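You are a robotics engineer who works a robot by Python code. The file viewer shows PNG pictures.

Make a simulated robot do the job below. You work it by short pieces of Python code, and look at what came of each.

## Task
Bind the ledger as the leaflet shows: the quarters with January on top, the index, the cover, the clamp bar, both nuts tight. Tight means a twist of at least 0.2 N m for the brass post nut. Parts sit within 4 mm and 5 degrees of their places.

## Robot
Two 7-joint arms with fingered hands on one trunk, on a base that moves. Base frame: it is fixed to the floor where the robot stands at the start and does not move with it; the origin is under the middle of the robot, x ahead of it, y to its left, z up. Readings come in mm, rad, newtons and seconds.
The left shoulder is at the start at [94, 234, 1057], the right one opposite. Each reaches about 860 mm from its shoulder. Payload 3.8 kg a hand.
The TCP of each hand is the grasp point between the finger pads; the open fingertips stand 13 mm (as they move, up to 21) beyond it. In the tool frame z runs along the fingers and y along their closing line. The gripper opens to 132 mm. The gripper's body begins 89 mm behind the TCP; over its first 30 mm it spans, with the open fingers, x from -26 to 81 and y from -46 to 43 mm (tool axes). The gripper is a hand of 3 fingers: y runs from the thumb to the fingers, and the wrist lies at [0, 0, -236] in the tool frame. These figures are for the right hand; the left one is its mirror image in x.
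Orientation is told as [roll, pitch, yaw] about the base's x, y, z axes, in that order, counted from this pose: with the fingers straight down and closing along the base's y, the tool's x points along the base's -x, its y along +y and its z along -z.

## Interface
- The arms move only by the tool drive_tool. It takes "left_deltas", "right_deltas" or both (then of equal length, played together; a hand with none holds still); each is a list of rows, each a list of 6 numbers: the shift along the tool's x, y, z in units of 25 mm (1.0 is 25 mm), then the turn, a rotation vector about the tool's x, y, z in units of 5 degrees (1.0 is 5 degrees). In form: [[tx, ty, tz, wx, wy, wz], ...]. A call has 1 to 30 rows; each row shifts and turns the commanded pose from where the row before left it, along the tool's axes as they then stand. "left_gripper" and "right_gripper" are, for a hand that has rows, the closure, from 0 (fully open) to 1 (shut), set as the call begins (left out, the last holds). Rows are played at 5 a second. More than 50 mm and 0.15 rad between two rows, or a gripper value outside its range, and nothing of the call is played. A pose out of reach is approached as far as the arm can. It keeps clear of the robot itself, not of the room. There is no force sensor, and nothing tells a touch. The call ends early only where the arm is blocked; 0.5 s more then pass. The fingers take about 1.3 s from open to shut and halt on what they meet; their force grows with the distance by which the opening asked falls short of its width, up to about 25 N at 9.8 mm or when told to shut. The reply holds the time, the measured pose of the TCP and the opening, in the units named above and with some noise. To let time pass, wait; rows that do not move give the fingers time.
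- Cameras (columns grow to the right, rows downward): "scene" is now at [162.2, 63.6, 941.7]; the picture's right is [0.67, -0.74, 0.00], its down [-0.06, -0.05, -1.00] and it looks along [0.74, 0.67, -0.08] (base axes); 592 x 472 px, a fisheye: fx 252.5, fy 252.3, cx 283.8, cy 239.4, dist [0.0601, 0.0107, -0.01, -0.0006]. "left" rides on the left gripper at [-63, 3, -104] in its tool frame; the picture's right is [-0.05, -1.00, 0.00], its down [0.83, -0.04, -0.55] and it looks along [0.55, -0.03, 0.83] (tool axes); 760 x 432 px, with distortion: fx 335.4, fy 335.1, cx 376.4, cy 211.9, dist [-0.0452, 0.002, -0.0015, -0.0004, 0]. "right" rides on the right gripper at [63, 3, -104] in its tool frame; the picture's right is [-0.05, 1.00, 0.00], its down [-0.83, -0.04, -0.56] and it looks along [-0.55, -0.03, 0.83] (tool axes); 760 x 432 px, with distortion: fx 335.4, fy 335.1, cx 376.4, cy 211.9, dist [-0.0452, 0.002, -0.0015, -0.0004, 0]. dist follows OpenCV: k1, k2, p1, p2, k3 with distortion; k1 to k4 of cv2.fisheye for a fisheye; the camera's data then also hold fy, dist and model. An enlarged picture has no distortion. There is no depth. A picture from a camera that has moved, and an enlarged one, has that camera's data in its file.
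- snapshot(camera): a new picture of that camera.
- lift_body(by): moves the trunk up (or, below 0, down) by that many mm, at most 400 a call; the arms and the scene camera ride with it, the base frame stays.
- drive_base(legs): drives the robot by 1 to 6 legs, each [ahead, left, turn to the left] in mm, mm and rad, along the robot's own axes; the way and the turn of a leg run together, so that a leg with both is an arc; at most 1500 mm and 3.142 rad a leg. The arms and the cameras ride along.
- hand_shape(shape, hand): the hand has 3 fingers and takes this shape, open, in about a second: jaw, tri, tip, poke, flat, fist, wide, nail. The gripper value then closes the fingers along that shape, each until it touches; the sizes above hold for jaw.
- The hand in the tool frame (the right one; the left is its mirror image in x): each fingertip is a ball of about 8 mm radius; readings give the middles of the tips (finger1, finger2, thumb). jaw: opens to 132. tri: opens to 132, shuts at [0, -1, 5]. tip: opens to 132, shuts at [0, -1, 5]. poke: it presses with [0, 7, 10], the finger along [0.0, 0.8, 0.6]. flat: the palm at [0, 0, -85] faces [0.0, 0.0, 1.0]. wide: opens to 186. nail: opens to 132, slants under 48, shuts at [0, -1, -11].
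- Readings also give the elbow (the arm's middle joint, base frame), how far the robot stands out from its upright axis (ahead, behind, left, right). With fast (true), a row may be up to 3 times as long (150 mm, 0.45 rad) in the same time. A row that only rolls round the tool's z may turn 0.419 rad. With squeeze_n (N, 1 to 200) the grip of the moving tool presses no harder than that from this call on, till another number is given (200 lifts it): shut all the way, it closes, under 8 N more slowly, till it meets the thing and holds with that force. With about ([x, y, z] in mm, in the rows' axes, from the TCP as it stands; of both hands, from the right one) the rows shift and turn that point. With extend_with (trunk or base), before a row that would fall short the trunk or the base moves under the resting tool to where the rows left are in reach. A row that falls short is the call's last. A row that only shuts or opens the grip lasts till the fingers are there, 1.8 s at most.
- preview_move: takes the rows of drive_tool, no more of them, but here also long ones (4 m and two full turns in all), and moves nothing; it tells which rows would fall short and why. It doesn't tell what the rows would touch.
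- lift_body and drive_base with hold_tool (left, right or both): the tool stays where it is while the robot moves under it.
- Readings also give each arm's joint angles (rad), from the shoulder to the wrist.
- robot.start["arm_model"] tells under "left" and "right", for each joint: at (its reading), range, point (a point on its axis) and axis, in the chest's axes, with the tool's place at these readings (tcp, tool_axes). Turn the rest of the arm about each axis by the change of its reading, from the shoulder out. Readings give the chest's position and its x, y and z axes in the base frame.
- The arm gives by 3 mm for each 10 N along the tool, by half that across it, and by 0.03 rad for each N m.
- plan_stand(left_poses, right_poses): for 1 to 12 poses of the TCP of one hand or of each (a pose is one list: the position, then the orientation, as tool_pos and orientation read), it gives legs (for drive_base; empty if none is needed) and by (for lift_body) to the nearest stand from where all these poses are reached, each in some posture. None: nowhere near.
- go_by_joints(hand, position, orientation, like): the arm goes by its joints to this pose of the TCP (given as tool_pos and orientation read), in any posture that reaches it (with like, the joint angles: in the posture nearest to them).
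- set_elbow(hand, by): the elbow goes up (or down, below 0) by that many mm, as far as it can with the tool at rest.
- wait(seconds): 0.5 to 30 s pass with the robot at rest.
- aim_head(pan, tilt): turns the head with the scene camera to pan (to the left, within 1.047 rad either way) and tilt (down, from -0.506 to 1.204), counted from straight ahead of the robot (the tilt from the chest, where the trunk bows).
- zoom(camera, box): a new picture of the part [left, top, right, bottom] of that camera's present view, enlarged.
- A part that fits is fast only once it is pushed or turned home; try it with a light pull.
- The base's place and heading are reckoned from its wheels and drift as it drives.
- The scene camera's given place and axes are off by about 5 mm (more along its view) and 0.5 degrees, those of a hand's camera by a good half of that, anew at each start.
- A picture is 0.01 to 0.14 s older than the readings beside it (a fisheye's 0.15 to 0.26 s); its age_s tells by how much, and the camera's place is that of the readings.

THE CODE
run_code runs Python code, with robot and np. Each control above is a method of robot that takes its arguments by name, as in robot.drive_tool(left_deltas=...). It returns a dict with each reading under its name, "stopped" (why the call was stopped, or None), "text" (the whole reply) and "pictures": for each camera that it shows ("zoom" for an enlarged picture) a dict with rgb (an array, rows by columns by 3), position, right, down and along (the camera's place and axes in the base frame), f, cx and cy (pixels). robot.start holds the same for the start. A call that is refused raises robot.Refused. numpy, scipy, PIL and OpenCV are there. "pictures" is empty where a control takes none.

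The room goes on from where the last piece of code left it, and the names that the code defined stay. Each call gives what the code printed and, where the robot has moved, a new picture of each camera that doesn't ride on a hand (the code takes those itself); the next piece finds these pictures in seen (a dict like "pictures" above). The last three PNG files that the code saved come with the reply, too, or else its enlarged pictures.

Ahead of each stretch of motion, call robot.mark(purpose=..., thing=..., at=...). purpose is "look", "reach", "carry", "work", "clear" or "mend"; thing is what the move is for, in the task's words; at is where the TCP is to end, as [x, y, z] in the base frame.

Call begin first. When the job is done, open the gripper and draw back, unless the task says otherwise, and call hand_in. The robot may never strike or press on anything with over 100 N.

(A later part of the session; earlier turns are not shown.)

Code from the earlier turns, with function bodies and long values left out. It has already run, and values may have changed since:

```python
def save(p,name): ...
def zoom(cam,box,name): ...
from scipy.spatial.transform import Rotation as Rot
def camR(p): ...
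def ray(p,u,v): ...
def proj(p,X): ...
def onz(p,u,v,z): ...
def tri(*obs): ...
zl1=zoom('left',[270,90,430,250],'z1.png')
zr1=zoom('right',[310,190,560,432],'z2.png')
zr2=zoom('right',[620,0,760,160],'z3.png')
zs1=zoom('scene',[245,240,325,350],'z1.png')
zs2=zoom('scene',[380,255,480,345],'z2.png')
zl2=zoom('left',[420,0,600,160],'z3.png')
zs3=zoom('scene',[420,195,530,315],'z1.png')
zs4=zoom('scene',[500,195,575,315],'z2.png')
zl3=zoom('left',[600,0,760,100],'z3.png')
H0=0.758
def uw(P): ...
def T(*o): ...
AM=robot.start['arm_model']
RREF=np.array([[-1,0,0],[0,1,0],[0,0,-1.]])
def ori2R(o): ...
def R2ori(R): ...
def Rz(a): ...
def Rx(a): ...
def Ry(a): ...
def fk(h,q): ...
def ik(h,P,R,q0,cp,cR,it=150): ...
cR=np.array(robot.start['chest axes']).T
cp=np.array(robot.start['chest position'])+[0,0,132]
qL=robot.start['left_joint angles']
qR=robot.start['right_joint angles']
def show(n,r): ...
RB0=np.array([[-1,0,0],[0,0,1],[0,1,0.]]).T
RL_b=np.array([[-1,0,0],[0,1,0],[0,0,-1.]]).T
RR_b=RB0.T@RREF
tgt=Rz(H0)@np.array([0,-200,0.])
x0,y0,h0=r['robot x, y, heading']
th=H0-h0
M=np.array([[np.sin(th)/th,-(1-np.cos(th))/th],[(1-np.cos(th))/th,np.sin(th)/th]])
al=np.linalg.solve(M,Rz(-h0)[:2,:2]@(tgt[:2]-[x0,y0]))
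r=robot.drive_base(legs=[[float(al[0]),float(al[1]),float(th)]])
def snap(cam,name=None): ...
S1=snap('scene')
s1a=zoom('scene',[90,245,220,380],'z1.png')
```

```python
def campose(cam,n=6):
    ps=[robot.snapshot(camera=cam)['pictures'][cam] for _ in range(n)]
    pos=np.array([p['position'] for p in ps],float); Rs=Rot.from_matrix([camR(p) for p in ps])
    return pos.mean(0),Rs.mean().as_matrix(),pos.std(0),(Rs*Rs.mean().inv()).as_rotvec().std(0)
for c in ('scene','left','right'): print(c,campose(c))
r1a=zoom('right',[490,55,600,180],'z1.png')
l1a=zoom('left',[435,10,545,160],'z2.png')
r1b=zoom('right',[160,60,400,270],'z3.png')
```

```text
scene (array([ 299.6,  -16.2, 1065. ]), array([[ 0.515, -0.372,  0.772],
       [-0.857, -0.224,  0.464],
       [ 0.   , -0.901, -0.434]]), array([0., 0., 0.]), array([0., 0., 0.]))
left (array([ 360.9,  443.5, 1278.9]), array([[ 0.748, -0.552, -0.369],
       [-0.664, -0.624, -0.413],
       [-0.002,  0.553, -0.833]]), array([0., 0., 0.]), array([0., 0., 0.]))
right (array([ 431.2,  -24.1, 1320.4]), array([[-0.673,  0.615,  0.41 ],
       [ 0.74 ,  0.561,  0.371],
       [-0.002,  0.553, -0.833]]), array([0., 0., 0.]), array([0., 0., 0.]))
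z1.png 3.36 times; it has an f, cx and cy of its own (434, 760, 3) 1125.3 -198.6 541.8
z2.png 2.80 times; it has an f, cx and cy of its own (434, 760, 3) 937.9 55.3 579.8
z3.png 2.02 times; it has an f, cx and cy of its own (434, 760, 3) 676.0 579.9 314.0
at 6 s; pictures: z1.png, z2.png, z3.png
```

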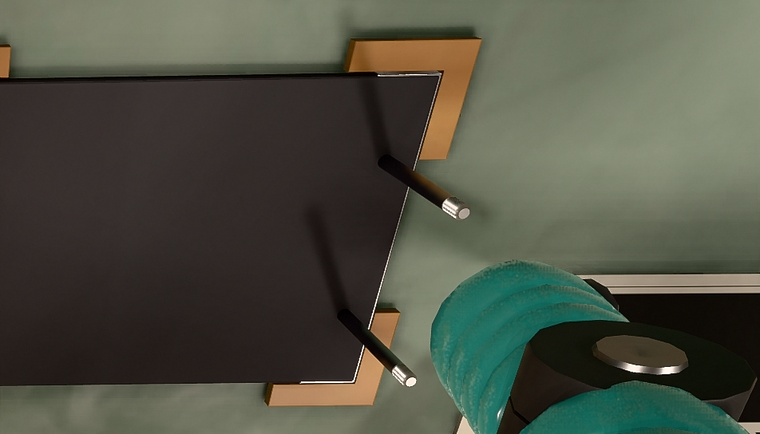

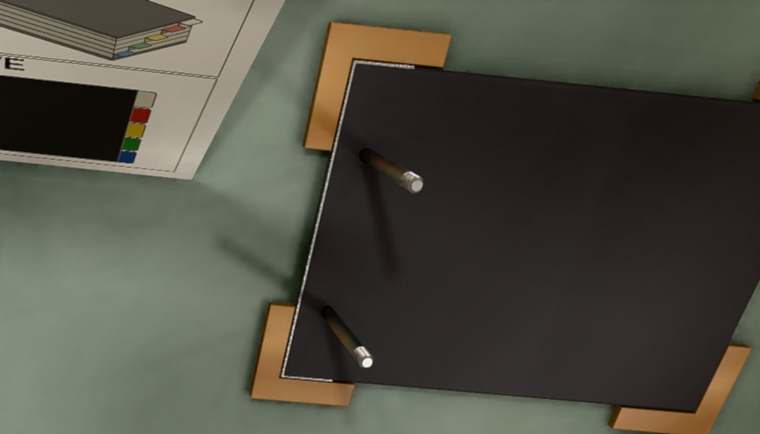

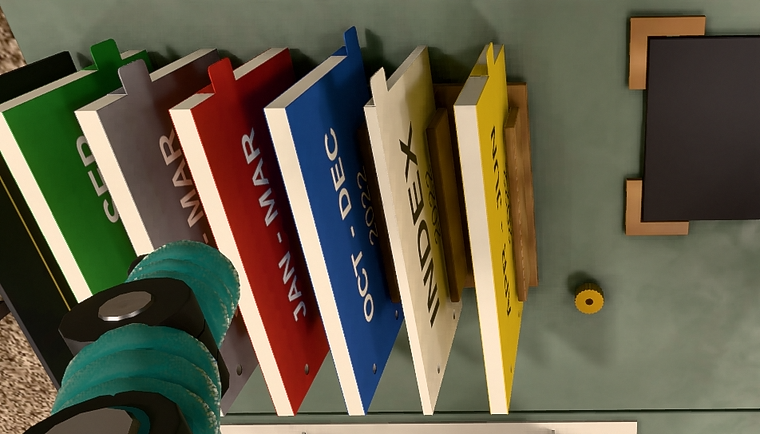

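```python
print('tip1',T((r1a,463.5,213),(l1a,367,362),(s1a,166,207)))
print('tip2',T((r1a,410.5,381.5),(l1a,417,185),(s1a,253.5,90.5)))
print('c near',T((r1a,439,73),(l1a,284,376),(s1a,142,463)))
print('c far',T((r1a,354,382),(l1a,355,62)))
print('br near',T((r1a,482,39),(l1a,252,399),(s1a,70,518)))
print('br far',T((r1a,372,405),(l1a,331,23),(s1a,387.5,156)) ,T((r1a,372,405),(l1a,331,23)))
s1b=zoom('scene',[305,165,465,335],'z1.png')
s1c=zoom('scene',[400,165,540,320],'z2.png')
r1c=zoom('right',[40,60,240,250],'z3.png')
```

```text
tip1 (array([434.792, -67.633, 899.422]), array([2.271, 2.024, 1.737]))
tip2 (array([504.824, -67.603, 899.198]), array([2.614, 2.158, 1.94 ]))
c near (array([399.652, -54.427, 829.099]), array([2.744, 2.165, 1.841]))
c far (array([539.316, -54.082, 825.412]), array([1.787, 1.787]))
br near (array([386.373, -41.127, 828.463]), array([1.976, 1.65 , 1.126]))
br far (array([556.474, -56.637, 821.848]), array([16.844, 14.124, 29.752])) (array([552.594, -41.031, 823.534]), array([1.52, 1.52]))
z1.png 2.87 times; it has an f, cx and cy of its own (592, 592, 3) 724.8 -52.5 256.1
z2.png 2.33 times; it has an f, cx and cy of its own (592, 592, 3) 587.9 -287.2 284.4
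z3.png 2.16 times; it has an f, cx and cy of its own (434, 760, 3) 725.4 913.3 346.3
at 6 s; pictures: z1.png, z2.png, z3.png
```

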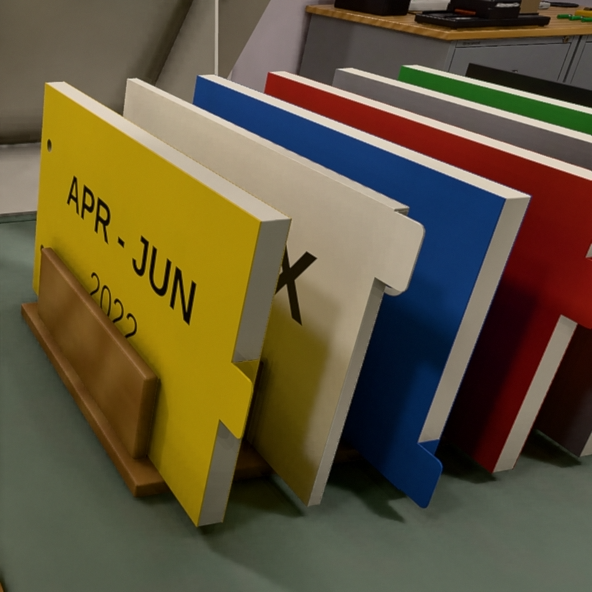

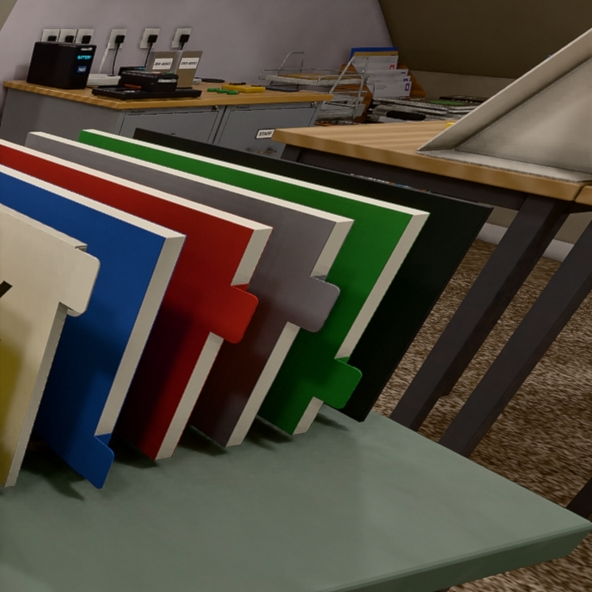

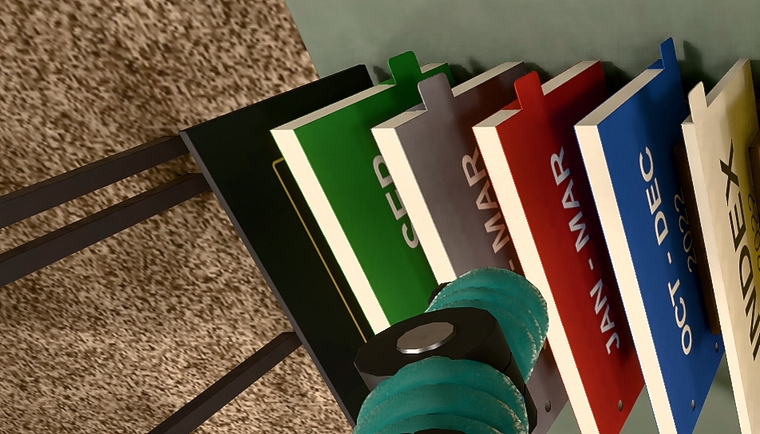

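```python
from scipy.optimize import least_squares
RW=Rz(H0)   # work frame -> base
OBS=[]
def add(p,cam,stand,**pts):
    for n,uv in pts.items():
        o,d=ray(p,*uv[:2]); dc=camR(p).T@d
        sig=(uv[2] if len(uv)>2 else 1.0)/p['f']
        OBS.append(dict(cam=cam,stand=stand,name=n,pos=RW.T@np.array(p['position'],float),R=RW.T@camR(p),dc=dc,sig=sig,key=(cam,)+tuple(np.round(p['position'],1))))
add(zl1,'left',0,cNL=(468,375),cFL=(235,148),tip1=(440.5,413),tip2=(299.5,283),bNL=(466,406),bFL=(186,143))
add(zr2,'right',0,cNL=(648,90),cFL=(732,335),bNL=(675,31))
add(zs1,'scene',0,cNL=(196,480,1.5),cFL=(214,269,1.5),tip1=(265,91),tip2=(262.5,51),bNL=(123,518),bFL=(176,261))
add(zl2,'left',0,cNR=(486,310,1.5),bNR=(530,315))
add(zs2,'scene',0,cNR=(381,368,2),bNR=(472,391))
add(zs3,'scene',0,yTNf=(461,85),yTNb=(494,85),yBNf=(422,490),yTFf=(34,122))
add(zs4,'scene',0,bTNf=(343,95),bTNb=(371,95),rTNf=(469,95),rTNb=(496,95))
add(zr1,'right',0,yTNf=(524,188),yTNb=(506,200),bTNf=(387,266),bTNb=(375,274),rTNf=(329,299),rTNb=(318,305),yBNf=(461,49),bTFf=(558,378),gTNf=(231,354),gTNb=(221,359))
add(zl3,'left',0,yBNf=(257,199))
add(r1a,'right',1,tip1=(463.5,213),tip2=(410.5,381.5),cNL=(439,73),cFL=(354,382),bNL=(482,39),bFL=(372,405))
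add(l1a,'left',1,tip1=(367,362),tip2=(417,185),cNL=(284,376),cFL=(355,62),bNL=(252,399),bFL=(331,23),cNR=(695,411))
add(s1a,'scene',1,tip1=(166,207),tip2=(253.5,90.5),cNL=(142,463),bNL=(70,518))
add(s1b,'scene',1,yTNf=(260,222),yTNb=(291,218),yBNf=(197,526),yTFf=(46,83),yTFb=(64,82),bTNf=(505,199),bTNb=(531,196),bTFf=(198,76),bTFb=(215,75),iTFf=(127,79),iTFb=(137,79),rTFf=(268,72),rTFb=(284,71),gTFf=(402,66),kTF=(470,64,2))
add(s1c,'scene',1,rTNf=(253,230),rTNb=(272,228),gTNf=(412,214),gTNb=(429,213),kTN=(489,208,2),eTNf=(336,222),eTNb=(353,220))
add(r1b,'right',1,yTNf=(475,105),yTNb=(454,105),yTFf=(508,413),yTFb=(491,414),bTNf=(285,108),bTNb=(265,109),bTFf=(366,414),bTFb=(350,415),iTFf=(433,414),iTFb=(424,414),rTFf=(295,415),rTFb=(279,415),cNR=(647,37,1.5),bNR=(630,17),nutR=(589,301))
add(r1c,'right',1,rTNf=(494,126),rTNb=(473,127),gTNf=(293,129),gTNb=(271,130),kTN=(184,131,2),eTNf=(394,127),eTNb=(372,128))
add(zs2,'scene',0,nutR=(108,140))
CAMS=['scene','left','right']
CAL={c:np.zeros(6) for c in CAMS}; PTS={}
def BA(cons=None,verbose=True,pn=(0.5,0.0015)):
    names=sorted({o['name'] for o in OBS if sum(1 for q in OBS if q['name']==o['name'])>1}); obs=[o for o in OBS if o['name'] in names]
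    keys=sorted({o['key'] for o in obs}); ni={n:i for i,n in enumerate(names)}; ki={k:i for i,k in enumerate(keys)}
    X0=[]
    for n in names:
        A=np.zeros((3,3)); b=np.zeros(3)
        for o in obs:
            if o['name']==n:
                d=o['R']@o['dc']; M=np.eye(3)-np.outer(d,d); A+=M; b+=M@o['pos']
        X0.append(np.linalg.solve(A+1e-9*np.eye(3),b))
    ci=np.array([CAMS.index(o['cam']) for o in obs]); kk=np.array([ki[o['key']] for o in obs]); nn=np.array([ni[o['name']] for o in obs]); st=np.array([o['stand']==0 for o in obs])
    pos=np.array([o['pos'] for o in obs]); Rr=np.array([o['R'] for o in obs]); dc=np.array([o['dc'] for o in obs]); sig=np.array([o['sig'] for o in obs])
    e1=np.cross(dc,[0,1,0]); e1/=np.linalg.norm(e1,axis=1)[:,None]; e2=np.cross(dc,e1)
    cs=np.array([[4,4,7,.007,.007,.007],[2.5,2.5,3.5,.005,.005,.005],[2.5,2.5,3.5,.005,.005,.005]])
    def un(x):
        c=x[:18].reshape(3,6); b=x[18:21]; k=x[21:21+6*len(keys)].reshape(-1,6); X=x[21+6*len(keys):].reshape(-1,3); return c,b,k,X
    def f(x,det=False):
        c,b,k,X=un(x); P=X[nn].copy()
        P[st]=(P[st]-[450,-250,0])@Rz(b[2]*1e-3).T+[450+b[0],-250+b[1],0]
        e=c[ci]*cs[ci]+k[kk]*np.array([pn[0]]*3+[pn[1]]*3)
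        v=np.einsum('nji,nj->ni',Rr,P-pos)-e[:,:3]
        v=Rot.from_rotvec(-e[:,3:]).apply(v); v/=np.linalg.norm(v,axis=1)[:,None]
        r=np.stack([(v*e1).sum(1),(v*e2).sum(1)],1)/sig[:,None]
        if det: return r
        ex=cons({n:X[i] for n,i in ni.items()}) if cons else []
        return np.r_[r.ravel(),c.ravel(),k.ravel(),b/[10,10,30],ex]
    x0=np.r_[np.zeros(21+6*len(keys)),np.array(X0).ravel()]
    s=least_squares(f,x0,loss='soft_l1',f_scale=2)
    c,b,k,X=un(s.x); cov=np.linalg.inv(s.jac.T@s.jac); sd=np.sqrt(np.diag(cov))
    for i,cn in enumerate(CAMS): CAL[cn]=c[i]*cs[i]
    for n,i in ni.items(): PTS[n]=X[i]
    r=f(s.x,True)
    if verbose:
        for i,cn in enumerate(CAMS): print(cn,CAL[cn][:3],np.degrees(CAL[cn][3:]),'sd',sd[6*i:6*i+3]*cs[i][:3],np.degrees(sd[6*i+3:6*i+6]*cs[i][3:]))
        print('base',b,'rms',np.sqrt((r**2).mean()))
        for o,e in zip(obs,r):
            if np.abs(e).max()>2.5: print(' outlier',o['name'],o['key'],e)
        sdx=sd[21+6*len(keys):].reshape(-1,3)
        for n,i in ni.items():
            if verbose is True or n in verbose: print(n,X[i].round(1),sdx[i].round(1))
def cons(P):
    r=[(P['tip1'][2]-P['tip2'][2])/.2,(P['cNL'][2]-P['cFL'][2])/.2,(P['cNL'][2]-P['cNR'][2])/.4,(P['bNL'][2]-P['bFL'][2])/.2,(P['bNL'][2]-P['bNR'][2])/.2]
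    r+=[(P['yTNf'][2]-P[n][2])/.5 for n in ('yTFf','bTNf','bTFf','rTNf','rTFf','gTNf')]
    return np.array(r)
BA(cons)
```

```text
scene [2.383 0.181 0.585] [-0.199  0.283  0.006] sd [1.192 1.972 1.145] [0.108 0.171 0.103]
left [0.01  1.072 1.776] [0.155 0.064 0.142] sd [1.744 1.783 2.023] [0.168 0.16  0.163]
right [-1.047 -0.358  0.275] [-0.459 -0.004 -0.161] sd [1.344 1.658 1.759] [0.138 0.149 0.148]
base [ 1.246 -1.952 -3.858] rms 0.4816389190062603
 outlier bTFf ('right', np.float64(287.9), np.float64(-122.1), np.float64(1192.4)) [-3.894 -1.277]
bFL [553.5 -42.5 826.5] [1.7 1.7 2.2]
bNL [387.6 -42.7 826.6] [1.3 1.6 2.2]
bNR [ 387.2 -284.1  826.6] [1.3 1.4 2.2]
bTFb [ 616.1 -483.1  968.7] [2.4 2.2 2.3]
bTFf [ 615.2 -471.7  968.5] [2.2 2.1 2.1]
bTNb [ 401.8 -482.5  969. ] [1.5 1.8 2.1]
bTNf [ 401.9 -471.8  968.6] [1.4 1.8 2.1]
cFL [540.3 -55.3 827.4] [1.6 1.7 2.2]
cNL [401.1 -55.6 827.4] [1.3 1.5 2.2]
cNR [ 400.  -271.9  827.1] [1.3 1.5 2.3]
eTNb [ 401.4 -581.5  969. ] [1.7 2.4 2.3]
eTNf [ 401.1 -570.6  968.9] [1.7 2.3 2.3]
gTNb [ 401.5 -631.6  968.8] [1.9 2.7 2.3]
gTNf [ 401.5 -620.6  968.8] [1.8 2.5 2.1]
iTFb [ 616.5 -431.   968.4] [2.3 2.  2.3]
iTFf [ 616.4 -424.5  968.7] [2.3 2.  2.3]
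kTN [ 401.5 -674.7  968.4] [2.4 4.2 3.1]
nutR [ 609.4 -314.1  837.9] [2.1 1.8 2.4]
rTFb [ 615.4 -532.   969.1] [2.5 2.4 2.3]
rTFf [ 616.  -521.1  968.7] [2.3 2.3 2.1]
rTNb [ 401.7 -532.3  968.8] [1.6 2.  2.1]
rTNf [ 401.7 -521.9  968.7] [1.5 2.  2.1]
tip1 [435.6 -69.4 898.5] [1.3 1.5 2.1]
tip2 [505.8 -69.4 898.4] [1.5 1.6 2.1]
yBNf [ 402.5 -372.2  829.7] [1.3 1.5 2.2]
yTFb [ 617.1 -384.   968.6] [2.2 1.9 2.2]
yTFf [ 616.2 -372.   968.8] [2.  1.8 2.1]
yTNb [ 402.  -383.7  968.9] [1.3 1.5 2.1]
yTNf [ 402.  -372.   968.6] [1.3 1.5 2.1]
at 6 s; pictures: none, as the robot has not moved
```

```python
from scipy.spatial.transform import Slerp
from scipy.ndimage import gaussian_filter1d
RD={}; CMD={}
def upd(r):
    for k,v in r.items():
        if k not in('pictures','text'): RD[k]=v
    return r
def meas(h): return RW.T@np.array(RD[h+'_tool_pos'],float), RW.T@ori2R(RD[h+'_orientation'])
def sync(h): CMD[h]=meas(h)
upd(r); sync('left'); sync('right')
def B(P): return [round(float(x),1) for x in RW@np.array(P,float)]
def path(start,wps,v=40,w=0.12,n=None,blend=25,ease=True):
    """start=(p,R); wps=[(p,R),..]; returns list of poses, corners rounded, eased ends"""
    P=[np.array(start[0],float)]+[np.array(x[0],float) for x in wps]; Rs=Rot.from_matrix([start[1]]+[x[1] for x in wps])
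    seg=[max(np.linalg.norm(P[i+1]-P[i])/v,(Rs[i].inv()*Rs[i+1]).magnitude()/w,1e-3) for i in range(len(wps))]
    s=np.r_[0,np.cumsum(seg)]; tot=s[-1]
    N=600; ss=np.linspace(0,tot,N); PP=np.stack([np.interp(ss,s,np.array(P)[:,k]) for k in range(3)],1); Q=Slerp(s,Rs)(np.clip(ss,0,tot)).as_quat()
    for i in range(1,N):
        if Q[i]@Q[i-1]<0: Q[i]*=-1
    if len(wps)>1 and blend>0:
        sg=blend/v/2/tot*N
        def sm(A):
            E=np.vstack([2*A[0]-A[:0:-1],A,2*A[-1]-A[-2::-1]]); return gaussian_filter1d(E,sg,axis=0,mode='nearest')[N-1:2*N-1]
        PP=sm(PP); Q=sm(Q)
    if n is None: n=int(np.ceil(tot+(2 if ease else 0)))
    if ease and n>2:
        a=min(2.0,n/3); t=np.linspace(0,n,n*20+1); sp=np.minimum(1,np.minimum(t,n-t)/a*0.85+0.15); u=np.r_[0,np.cumsum((sp[1:]+sp[:-1]))]; u=(u/u[-1])[20::20]
    else: u=np.arange(1,n+1)/n
    out=[]
    for x in u:
        out.append((np.array([np.interp(x*tot,ss,PP[:,k]) for k in range(3)]),Rot.from_quat([np.interp(x*tot,ss,Q[:,k]) for k in range(4)]).as_matrix()))
    out[-1]=(P[-1],wps[-1][1])
    return out
def rows(start,poses):
    p,R=start; out=[]
    for q,S in poses:
        out.append([float(x) for x in np.r_[R.T@(q-p)/25,Rot.from_matrix(R.T@S).as_rotvec()/np.radians(5)]]); p,R=q,S
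    return out
def plan(left=None,right=None,v=40,w=0.12,blend=25,n=None,ease=True):
    W={h:x for h,x in (('left',left),('right',right)) if x}
    if n is None: n=max(len(path(CMD[h],x,v,w,blend=blend,ease=ease)) for h,x in W.items())
    return {h:path(CMD[h],x,v,w,n=n,blend=blend,ease=ease) for h,x in W.items()}
def prev(**k):
    pl=plan(**k); r=robot.preview_move(**{h+'_deltas':rows(CMD[h],x) for h,x in pl.items()}); print(len(list(pl.values())[0]),'rows:',r['text'])
def status():
    for h in('left','right'):
        p,R=meas(h); e=p-CMD[h][0]; er=Rot.from_matrix(R@CMD[h][1].T).as_rotvec()
        print(h,p.round(1),'err',e.round(1),np.degrees(er).round(2),'open',RD[h+'_opening'],'q',RD[h+'_joint angles'])
def go(left=None,right=None,lg=None,rg=None,sq=None,quiet=False,**k):
    pl=plan(left,right,**k); kw={h+'_deltas':rows(CMD[h],x) for h,x in pl.items()}
    if lg is not None: kw['left_gripper']=lg
    if rg is not None: kw['right_gripper']=rg
    if sq is not None: kw['squeeze_n']=sq
    r=upd(robot.drive_tool(**kw))
    for h,x in pl.items(): CMD[h]=x[-1]
    if r['stopped']: print('STOPPED',r['stopped'],r['text'])
    if not quiet: print('t',r['time_s']); status()
    return r
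def grip(h,val,sq=None,n=1):
    kw={h+'_deltas':[[0.]*6]*n,h+'_gripper':val}
    if sq is not None: kw['squeeze_n']=sq
    r=upd(robot.drive_tool(**kw)); print(h,'opening',r[h+'_opening'],r[h+'_fingertips'],r['stopped']); return r
def cal(p,cam):
    q=dict(p); R=RW.T@camR(p); e=CAL[cam]; q['position']=RW.T@np.array(p['position'],float)+R@e[:3]; R=R@Rot.from_rotvec(e[3:]).as_matrix()
    q['right'],q['down'],q['along']=R.T; return q
RB0=np.array([[-1,0,0],[0,0,1],[0,1,0.]]).T
XR,YR,XL=48,52,-15
def handover(C=(470,-290,1075),phi=35,psi=30):
    Rb=Rz(np.radians(psi))@Rx(np.radians(phi))@RB0; C=np.array(C,float)
    return (C+Rb@[XR,YR,0],Rb@RR_b),(C+Rb@[XL,0,0],Rb@RL_b),Rb
HR,HL,Rb=handover()
print(HR[0],HL[0])
for c in [(-107,-70),(107,-70),(-107,70),(107,70),(125,-70)]: print(np.array([470,-290,1075])+Rb@[c[0],c[1],0])
PL=(HL[0]+Rb[:,2]*90,HL[1]); print(PL[0], 'wrist',PL[0]+Rb[:,2]*236)
status()
prev(left=[PL],right=[([461,-477,1005],RREF)])
```

```text
[ 443.344 -339.83  1117.596] [ 482.99 -282.5  1075.  ]
[ 542.59  -201.729 1017.659]
[ 357.26  -308.729 1017.659]
[ 582.74  -271.271 1132.341]
[ 397.41  -378.271 1132.341]
[ 341.672 -317.729 1017.659]
[ 446.129 -218.653 1126.622] wrist [ 349.469  -51.233 1261.986]
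left [ 503.8   70.5 1174.4] err [0. 0. 0.] [0. 0. 0.] open 131.6 q [1.78, 1.065, -0.995, 1.34, -1.414, 2.0, -0.834]
right [ 359.2 -314.3 1216.6] err [0. 0. 0.] [0. 0. 0.] open 132.0 q [1.899, 0.986, -0.85, 1.838, 2.077, -2.016, -0.113]
25 rows: every row is in reach
left fingertips at the last pose, as now bent (base frame): [[516.0, 123.0, 1186.0], [523.0, 146.0, 1186.0], [437.0, 159.0, 1064.0]]
right fingertips at the last pose, as now bent (base frame): [[603.0, 16.0, 1000.0], [621.0, 32.0, 1000.0], [714.0, -84.0, 1001.0]]
at 6 s; pictures: scene
```

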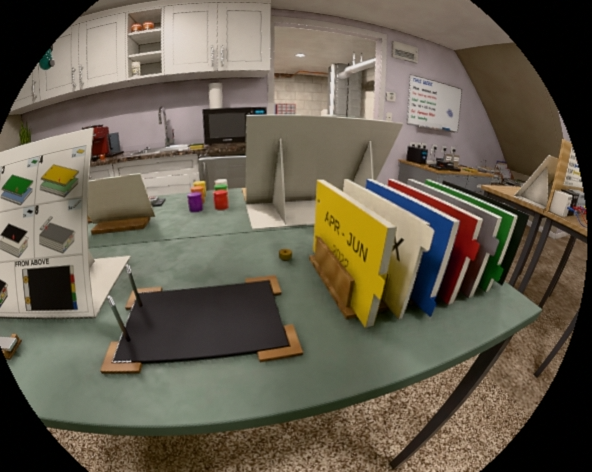

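```python
robot.mark(purpose='reach',thing='the OCT-DEC quarter',at=B([461,-477,951]))
r=upd(robot.hand_shape(shape='wide',hand='left')); print(r['left_opening'],r['left_fingertips'])
r=go(left=[PL],right=[([461,-477,1040],RREF),([461,-477,1000],RREF)],rg=0.8)
print(r['text'])
R2=snap('right','r.png'); L2=snap('left','l.png')
s2=zoom('scene',[380,90,520,260],'z1.png')
```

```text
185.7 [[-11.8, 102.0, -11.8], [11.8, 102.6, -11.4], [-0.5, -101.0, -14.5]]
t 12.7
left [ 447.5 -221.  1128.1] err [ 1.3 -2.4  1.5] [-0.4   0.1   0.29] open 185.6 q [1.62, 1.086, -1.115, 2.176, -1.827, 0.754, -2.567]
right [ 461.6 -477.2 1000.9] err [ 0.6 -0.2  0.9] [ 0.    0.29 -0.11] open 26.8 q [1.543, 1.361, -1.257, 1.847, 1.735, -1.531, -0.709]
time_s: 12.7
left_tool_pos: [476.9, 147.1, 1128.1]
left_orientation: [0.965, -0.005, -1.855]
left_opening: 185.6
left_shape: wide
left_fingertips: [[-11.7, 102.3, -12.7], [11.4, 101.8, -13.3], [0.5, -102.0, -15.2]]
left_joint angles: [1.62, 1.086, -1.115, 2.176, -1.827, 0.754, -2.567]
left_elbow: [40.4, 364.1, 1239.1]
right_tool_pos: [663.3, -29.2, 1000.9]
right_orientation: [0.0, 0.005, 0.756]
right_opening: 26.8
right_shape: jaw
right_fingertips: [[12.7, 21.4, 4.7], [-12.4, 22.0, 4.9], [0.0, -20.9, 3.4]]
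right_joint angles: [1.543, 1.361, -1.257, 1.847, 1.735, -1.531, -0.709]
right_elbow: [648.8, -327.8, 1245.1]
left joints allow a turn about the tool's z of: [0.524, -6.283]
right joints allow a turn about the tool's z of: [3.665, -2.269]
trunk travel left (down, up): [-475.0, 6.0]
robot x, y, heading: [143.5, -144.0, 0.791]
stands out: [499.0, 280.0, 492.0, 564.0]
chest position: [133.7, -150.9, 1178.8]
chest axes: [[0.6944, 0.7027, -0.1549], [-0.7113, 0.7029, 0.0], [0.1089, 0.1102, 0.9879]]
head pan, tilt: [-0.25, 0.449]
z1.png 2.25 times; it has an f, cx and cy of its own (592, 592, 3) 567.5 -225.7 523.8
at 13 s; pictures: scene, r.png, l.png, z1.png
```

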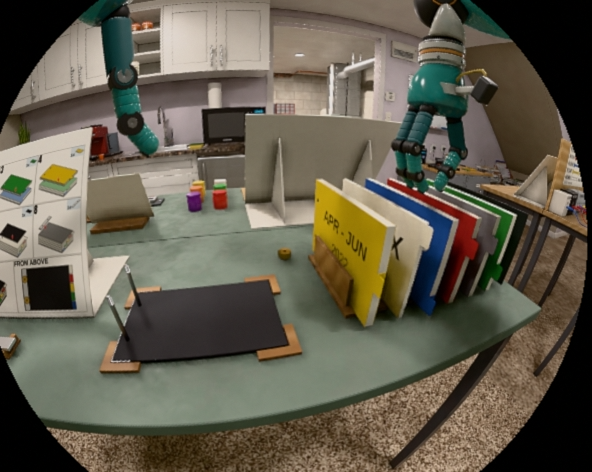

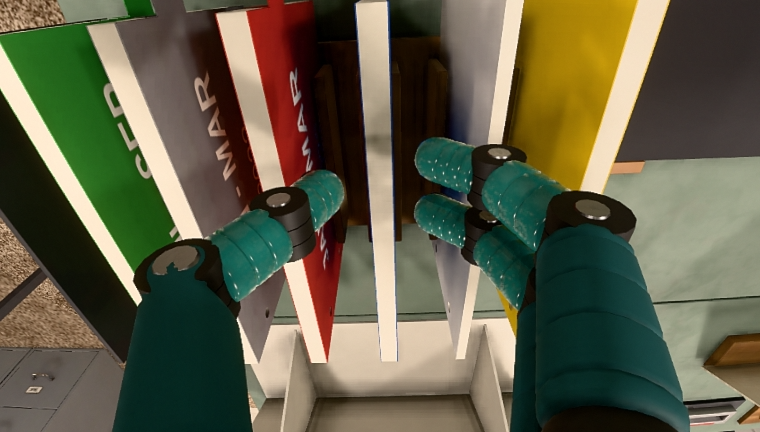

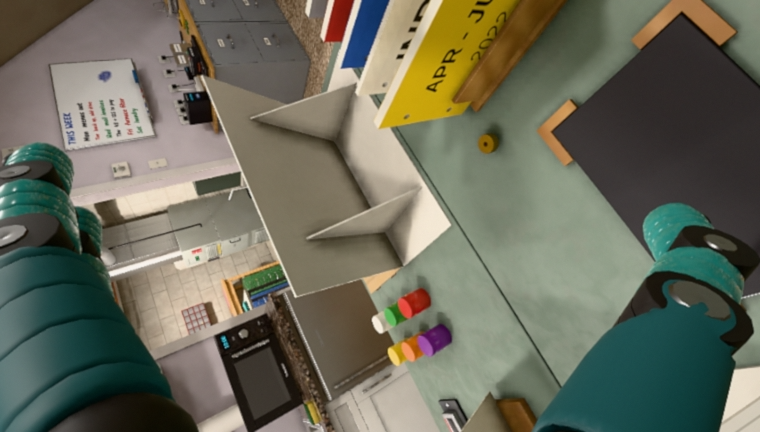

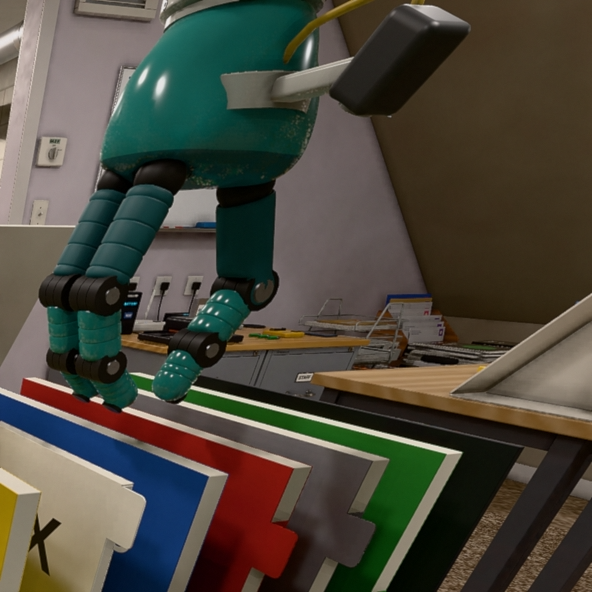

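```python
cr=cal(R2,'right'); cs_=cal(s2,'scene'); p,R=meas('right')
for n,a,b in [('fDIP',(497,153),(114,369)),('fPIP',(591,210),(113,296)),('tDIP',(279,200),(213,351)),('tPIP',(173,258),(263,292)),('ttip',(324,192),(171,383))]:
    X,e=tri((cr,*a),(cs_,*b)); print(n,R.T@(X-p),e)
print(proj(cr,[PTS[n] for n in('bTNf','bTNb','bTFf','bTFb','rTNf','rTNb','iTFf')]))
print(proj(cr,[p+R@np.array(t) for t in RD['right_fingertips']]))
r2a=zoom('right',[250,0,510,260],'z1.png')
r2b=zoom('right',[290,290,490,390],'z2.png')
l2a=zoom('left',[460,0,760,180],'z3.png')
```

```text
fDIP [ 20.561  36.105 -10.456] [0.663 0.663]
fPIP [ 21.27   47.182 -43.04 ] [0.832 0.832]
tDIP [ 10.505 -30.472 -15.413] [0.426 0.426]
tPIP [ 12.041 -48.705 -43.419] [1.142 1.142]
ttip [  1.973 -19.852   2.35 ] [0.697 0.697]
[[387.173   2.318]
 [356.202   3.959]
 [397.138 360.255]
 [380.883 361.756]
 [244.417  11.348]
 [215.598  13.568]
 [464.433 359.186]]
[[439.751 158.862]
 [437.51  217.205]
 [323.536 196.693]]
z1.png 1.64 times; it has an f, cx and cy of its own (434, 760, 3) 548.4 373.6 354.7
z2.png 3.73 times; it has an f, cx and cy of its own (434, 760, 3) 1249.9 327.5 -268.5
z3.png 2.19 times; it has an f, cx and cy of its own (434, 760, 3) 735.7 -170.8 504.4
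at 13 s; pictures: z1.png, z2.png, z3.png
```

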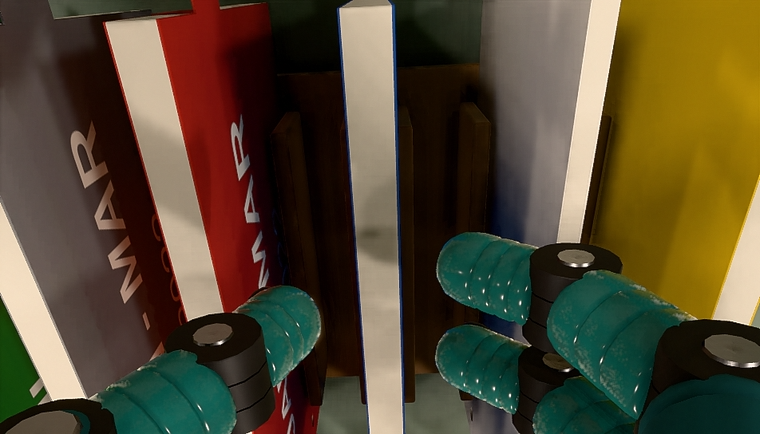

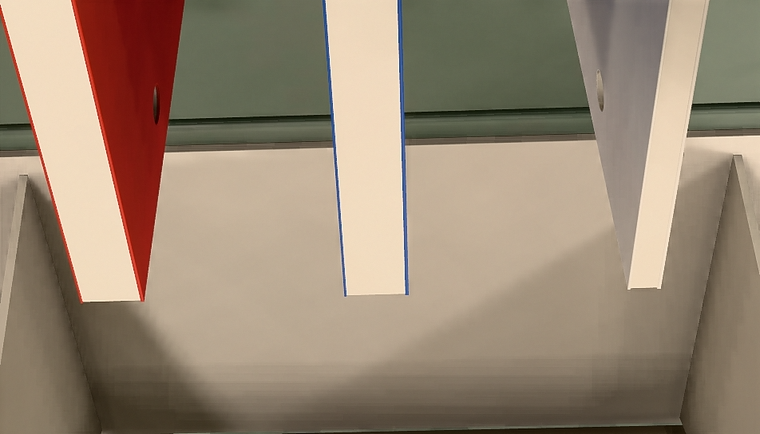

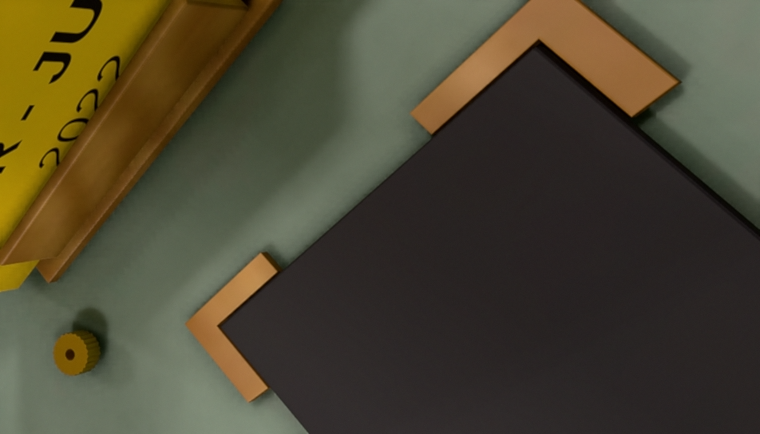

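```python
add(r2a,'right',1,bTNf=(392,6),bTNb=(339,8),rTNf=(155,18),rTNb=(106,21))
add(r2b,'right',1,bTFf=(409,294),bTFb=(344,296),rTFf=(145,301),rTFb=(81,302),iTFf=(661,288),iTFb=(628,289))
add(l2a,'left',1,nutR=(70,355),cNR=(540,44,2),bFR=(186,324))
add(r1b,'right',1,bFR=(626,235))
add(s2,'scene',1,gTNf=(446,453),gTNb=(462,452),rTNf=(294,470),rTNb=(310,467),bTNf=(208,477),bTNb=(228,474))
YR=58
robot.mark(purpose='reach',thing='the OCT-DEC quarter',at=B([461,-477,957]))
go(right=[([461,-477,957],RREF)],rg=0.845,v=20)
grip('right',1.0)
R3=snap('right','r.png')
```

```text
t 14.1
left [ 447.3 -221.2 1128.2] err [ 1.2 -2.5  1.6] [-0.35  0.13  0.29] open 185.6 q [1.62, 1.086, -1.115, 2.176, -1.829, 0.756, -2.566]
right [ 461.1 -475.2  955.9] err [ 0.1  1.8 -1.1] [ 0.06  0.29 -0.06] open 20.4 q [1.466, 1.332, -1.281, 1.855, 1.667, -1.456, -0.693]
right opening 9.2 [[12.0, 11.4, 5.2], [-11.1, 10.8, 5.0], [0.4, -11.9, 2.6]] None
at 15 s; pictures: scene, r.png
```

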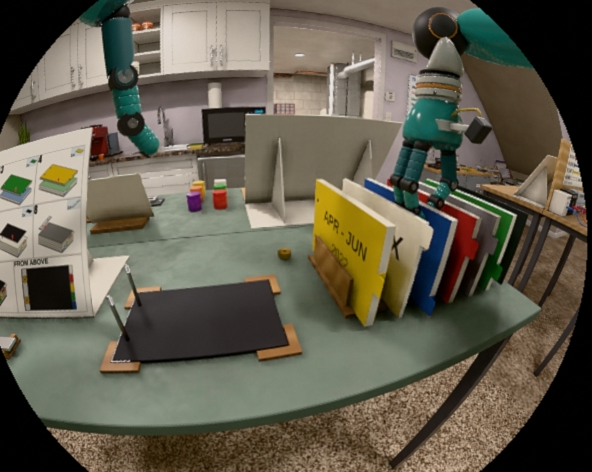

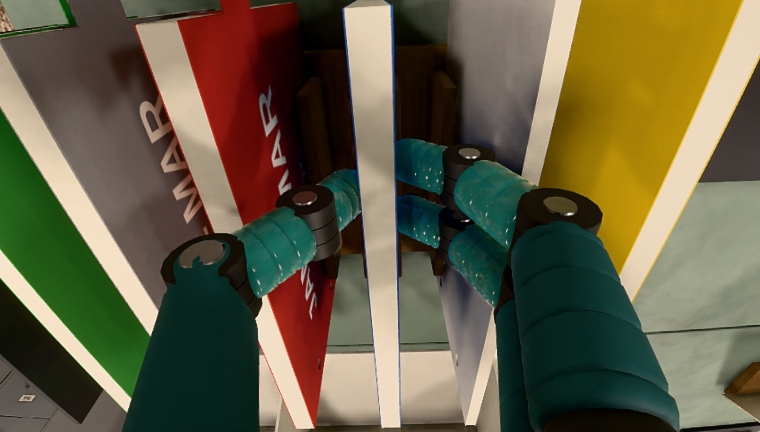

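```python
robot.mark(purpose='carry',thing='the OCT-DEC quarter',at=B([461,-477,1120]))
go(right=[([461,-477,987],RREF)],v=15)
R4=snap('right','r.png'); print(RD['right_fingertips'])
```

```text
t 16.4
left [ 447.5 -221.1 1128.2] err [ 1.4 -2.4  1.6] [-0.35  0.13  0.23] open 185.6 q [1.62, 1.086, -1.115, 2.176, -1.829, 0.756, -2.566]
right [ 461.7 -478.3  988.5] err [ 0.7 -1.3  1.5] [ 0.11  0.52 -0.06] open 9.2 q [1.511, 1.347, -1.25, 1.845, 1.716, -1.518, -0.705]
[[11.4, 10.4, 4.1], [-11.1, 10.8, 5.0], [0.4, -11.9, 2.6]]
at 16 s; pictures: scene, r.png
```

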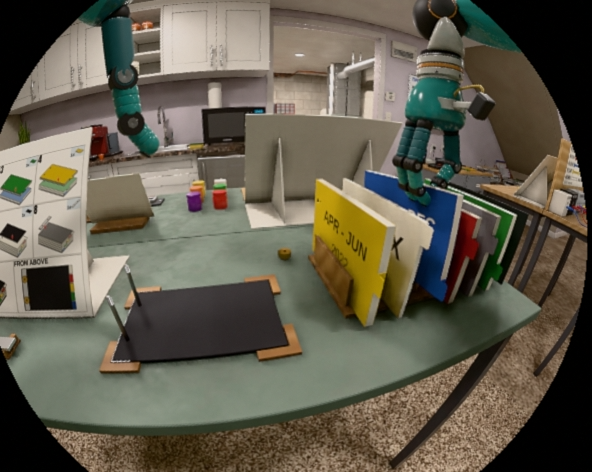

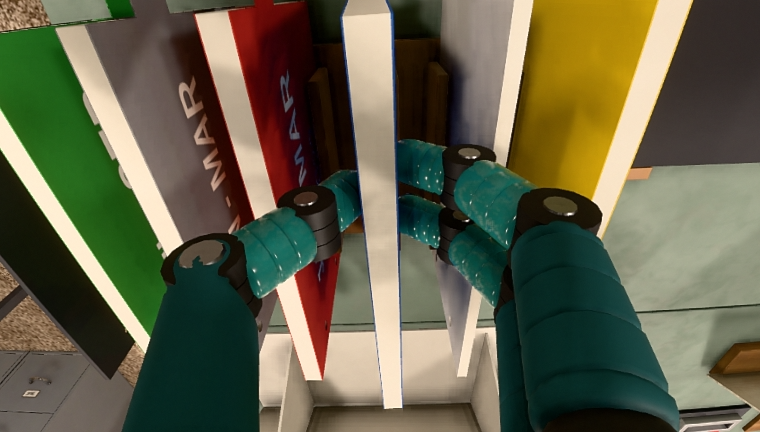

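```python
for P,uvs in ((R3,[(390,8),(401,428)]),(R4,[(391,13),(402,408)])):
    c=cal(P,'right'); o=c['position']
    # corners keep their distance from the grip: solve in the board's plane
    from scipy.optimize import brentq
    g=np.array([461.4,-477,951.]) if P is R3 else np.array([461.7,-478,983.5])
    out=[]
    for uv,Lg in zip(uvs,(np.hypot(59.5,18),np.hypot(154.5,18))):
        o,d=ray(c,*uv)
        ts=np.linspace(20,350,3000); X=o+ts[:,None]*d; e=np.hypot(X[:,0]-g[0],X[:,2]-g[2])-Lg
        idx=np.where(e[1:]*e[:-1]<0)[0]; out.append([(X[i]-g).round(1) for i in idx])
    print(out)
s3=zoom('scene',[340,130,500,320],'z1.png')
```

```text
[[array([-59.2,   6.3,  19. ]), array([-57.5,   7.7, -23.4])], [array([154.4,   6.8,  18.3])]]
[[array([-58.4,   5.3,  21.4]), array([-56. ,   6.9, -26.9])], [array([155.4,   7.2,   5.7])]]
z1.png 2.34 times; it has an f, cx and cy of its own (592, 592, 3) 591.5 -112.2 345.6
at 16 s; pictures: z1.png
```

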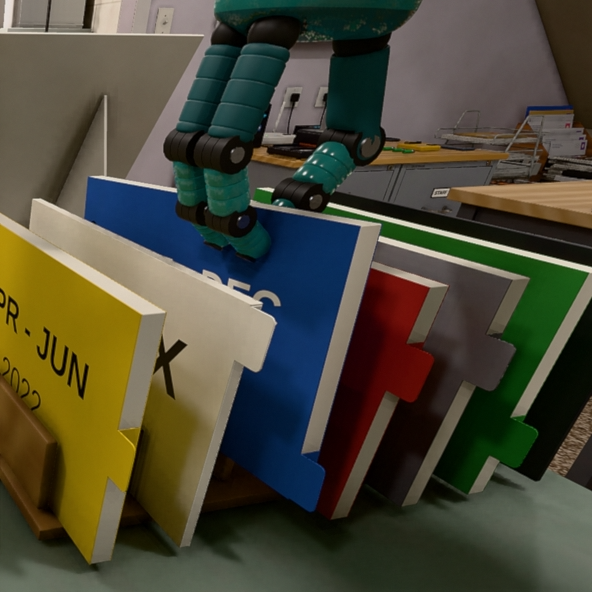

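```python
go(right=[([461,-477,1130],RREF)],v=28)
R5=snap('right','r.png'); print(RD['right_fingertips']); L5=snap('left','l.png')
```

```text
t 18.4
left [ 447.5 -221.2 1127.9] err [ 1.4 -2.6  1.3] [-0.56  0.27  0.34] open 185.6 q [1.616, 1.084, -1.117, 2.175, -1.829, 0.754, -2.567]
right [ 460.4 -476.3 1131.2] err [-0.6  0.7  1.2] [ 0.    0.06 -0.11] open 9.1 q [1.747, 1.347, -1.14, 1.705, 1.881, -1.815, -0.733]
[[11.4, 10.4, 4.1], [-11.1, 10.8, 5.0], [0.4, -11.9, 2.6]]
at 18 s; pictures: scene, r.png, l.png
```

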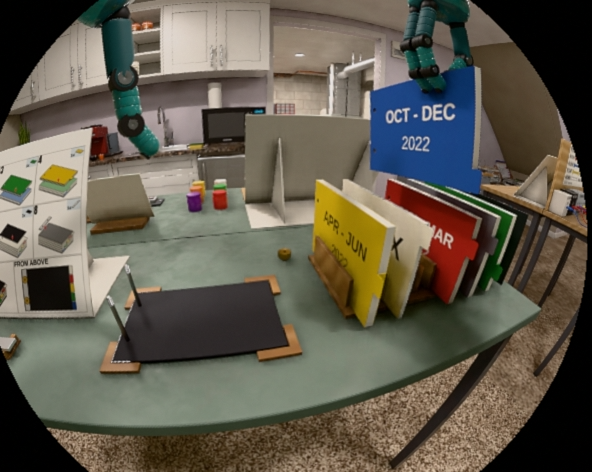

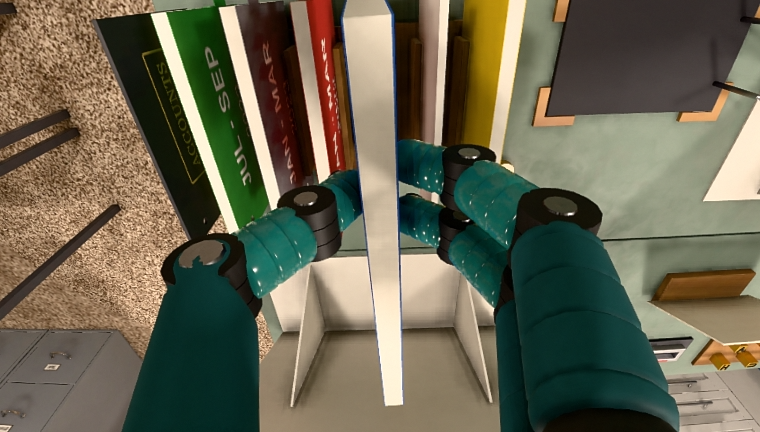

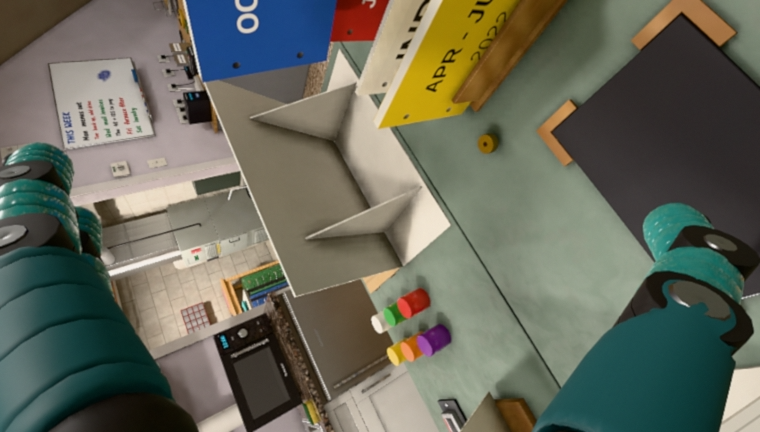

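```python
HR,HL,Rb=handover()
robot.mark(purpose='carry',thing='the OCT-DEC quarter',at=B(HR[0]))
go(right=[HR],v=30,w=0.09)
R6=snap('right','r.png'); L6=snap('left','l.png'); print(RD['right_fingertips'])
S6=snap('scene'); s6=zoom('scene',[150,0,450,260],'z1.png')
```

```text
t 20.9
left [ 447.5 -221.1 1128. ] err [ 1.4 -2.4  1.4] [-0.56  0.27  0.34] open 185.6 q [1.613, 1.082, -1.119, 2.173, -1.829, 0.752, -2.569]
right [ 443.3 -343.9 1123. ] err [-1.7 -1.1  0.5] [ 0.11 -0.07  0.14] open 0.2 q [1.545, 1.159, -0.974, 1.546, 2.265, -1.644, -1.204]
[[11.6, 0.6, 3.8], [-12.1, 2.1, 3.3], [0.5, -1.8, 0.7]]
z1.png 1.25 times; it has an f, cx and cy of its own (592, 592, 3) 316.7 252.8 525.4
at 21 s; pictures: scene, r.png, l.png, z1.png
```

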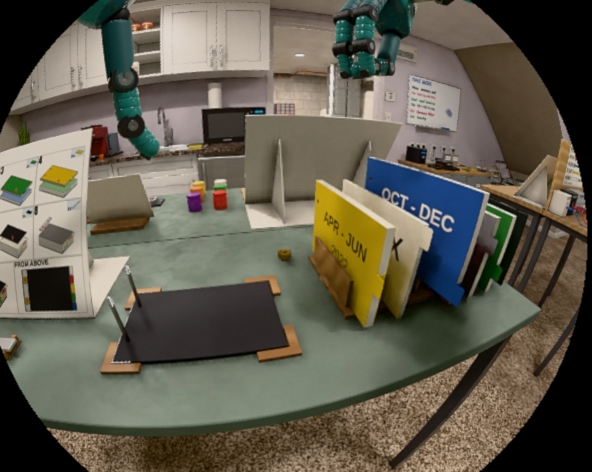

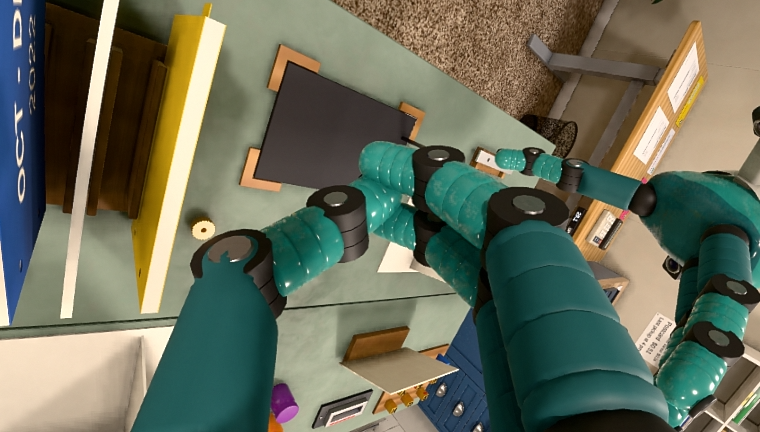

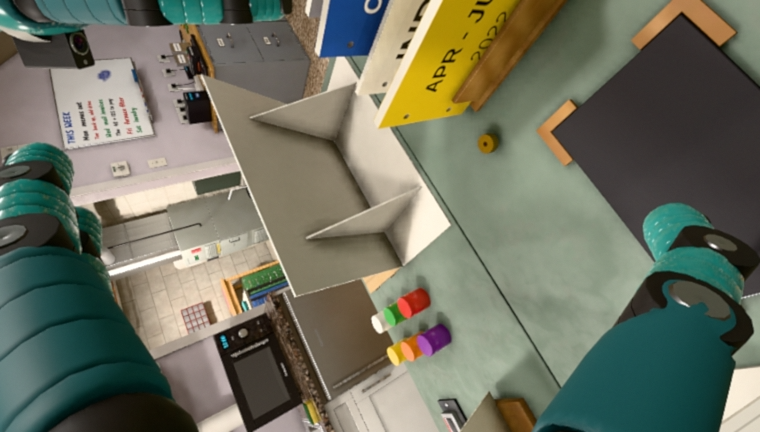

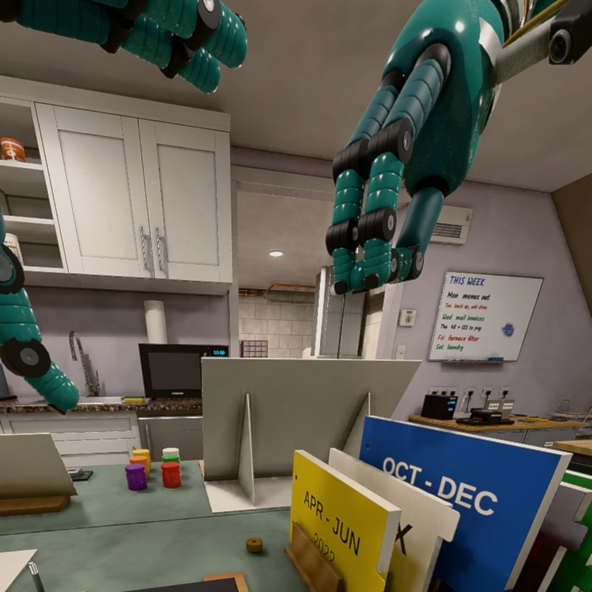

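```python
s6a=zoom('scene',[350,145,530,325],'z1.png')
r6a=zoom('right',[0,0,240,330],'z2.png')
l6a=zoom('left',[290,0,480,135],'z3.png')
```

```text
z1.png 2.05 times; it has an f, cx and cy of its own (592, 592, 3) 517.6 -138.4 310.4
z2.png 1.22 times; it has an f, cx and cy of its own (434, 760, 3) 408.7 522.5 278.8
z3.png 3.12 times; it has an f, cx and cy of its own (434, 760, 3) 1046.0 352.0 674.6
at 21 s; pictures: z1.png, z2.png, z3.png
```

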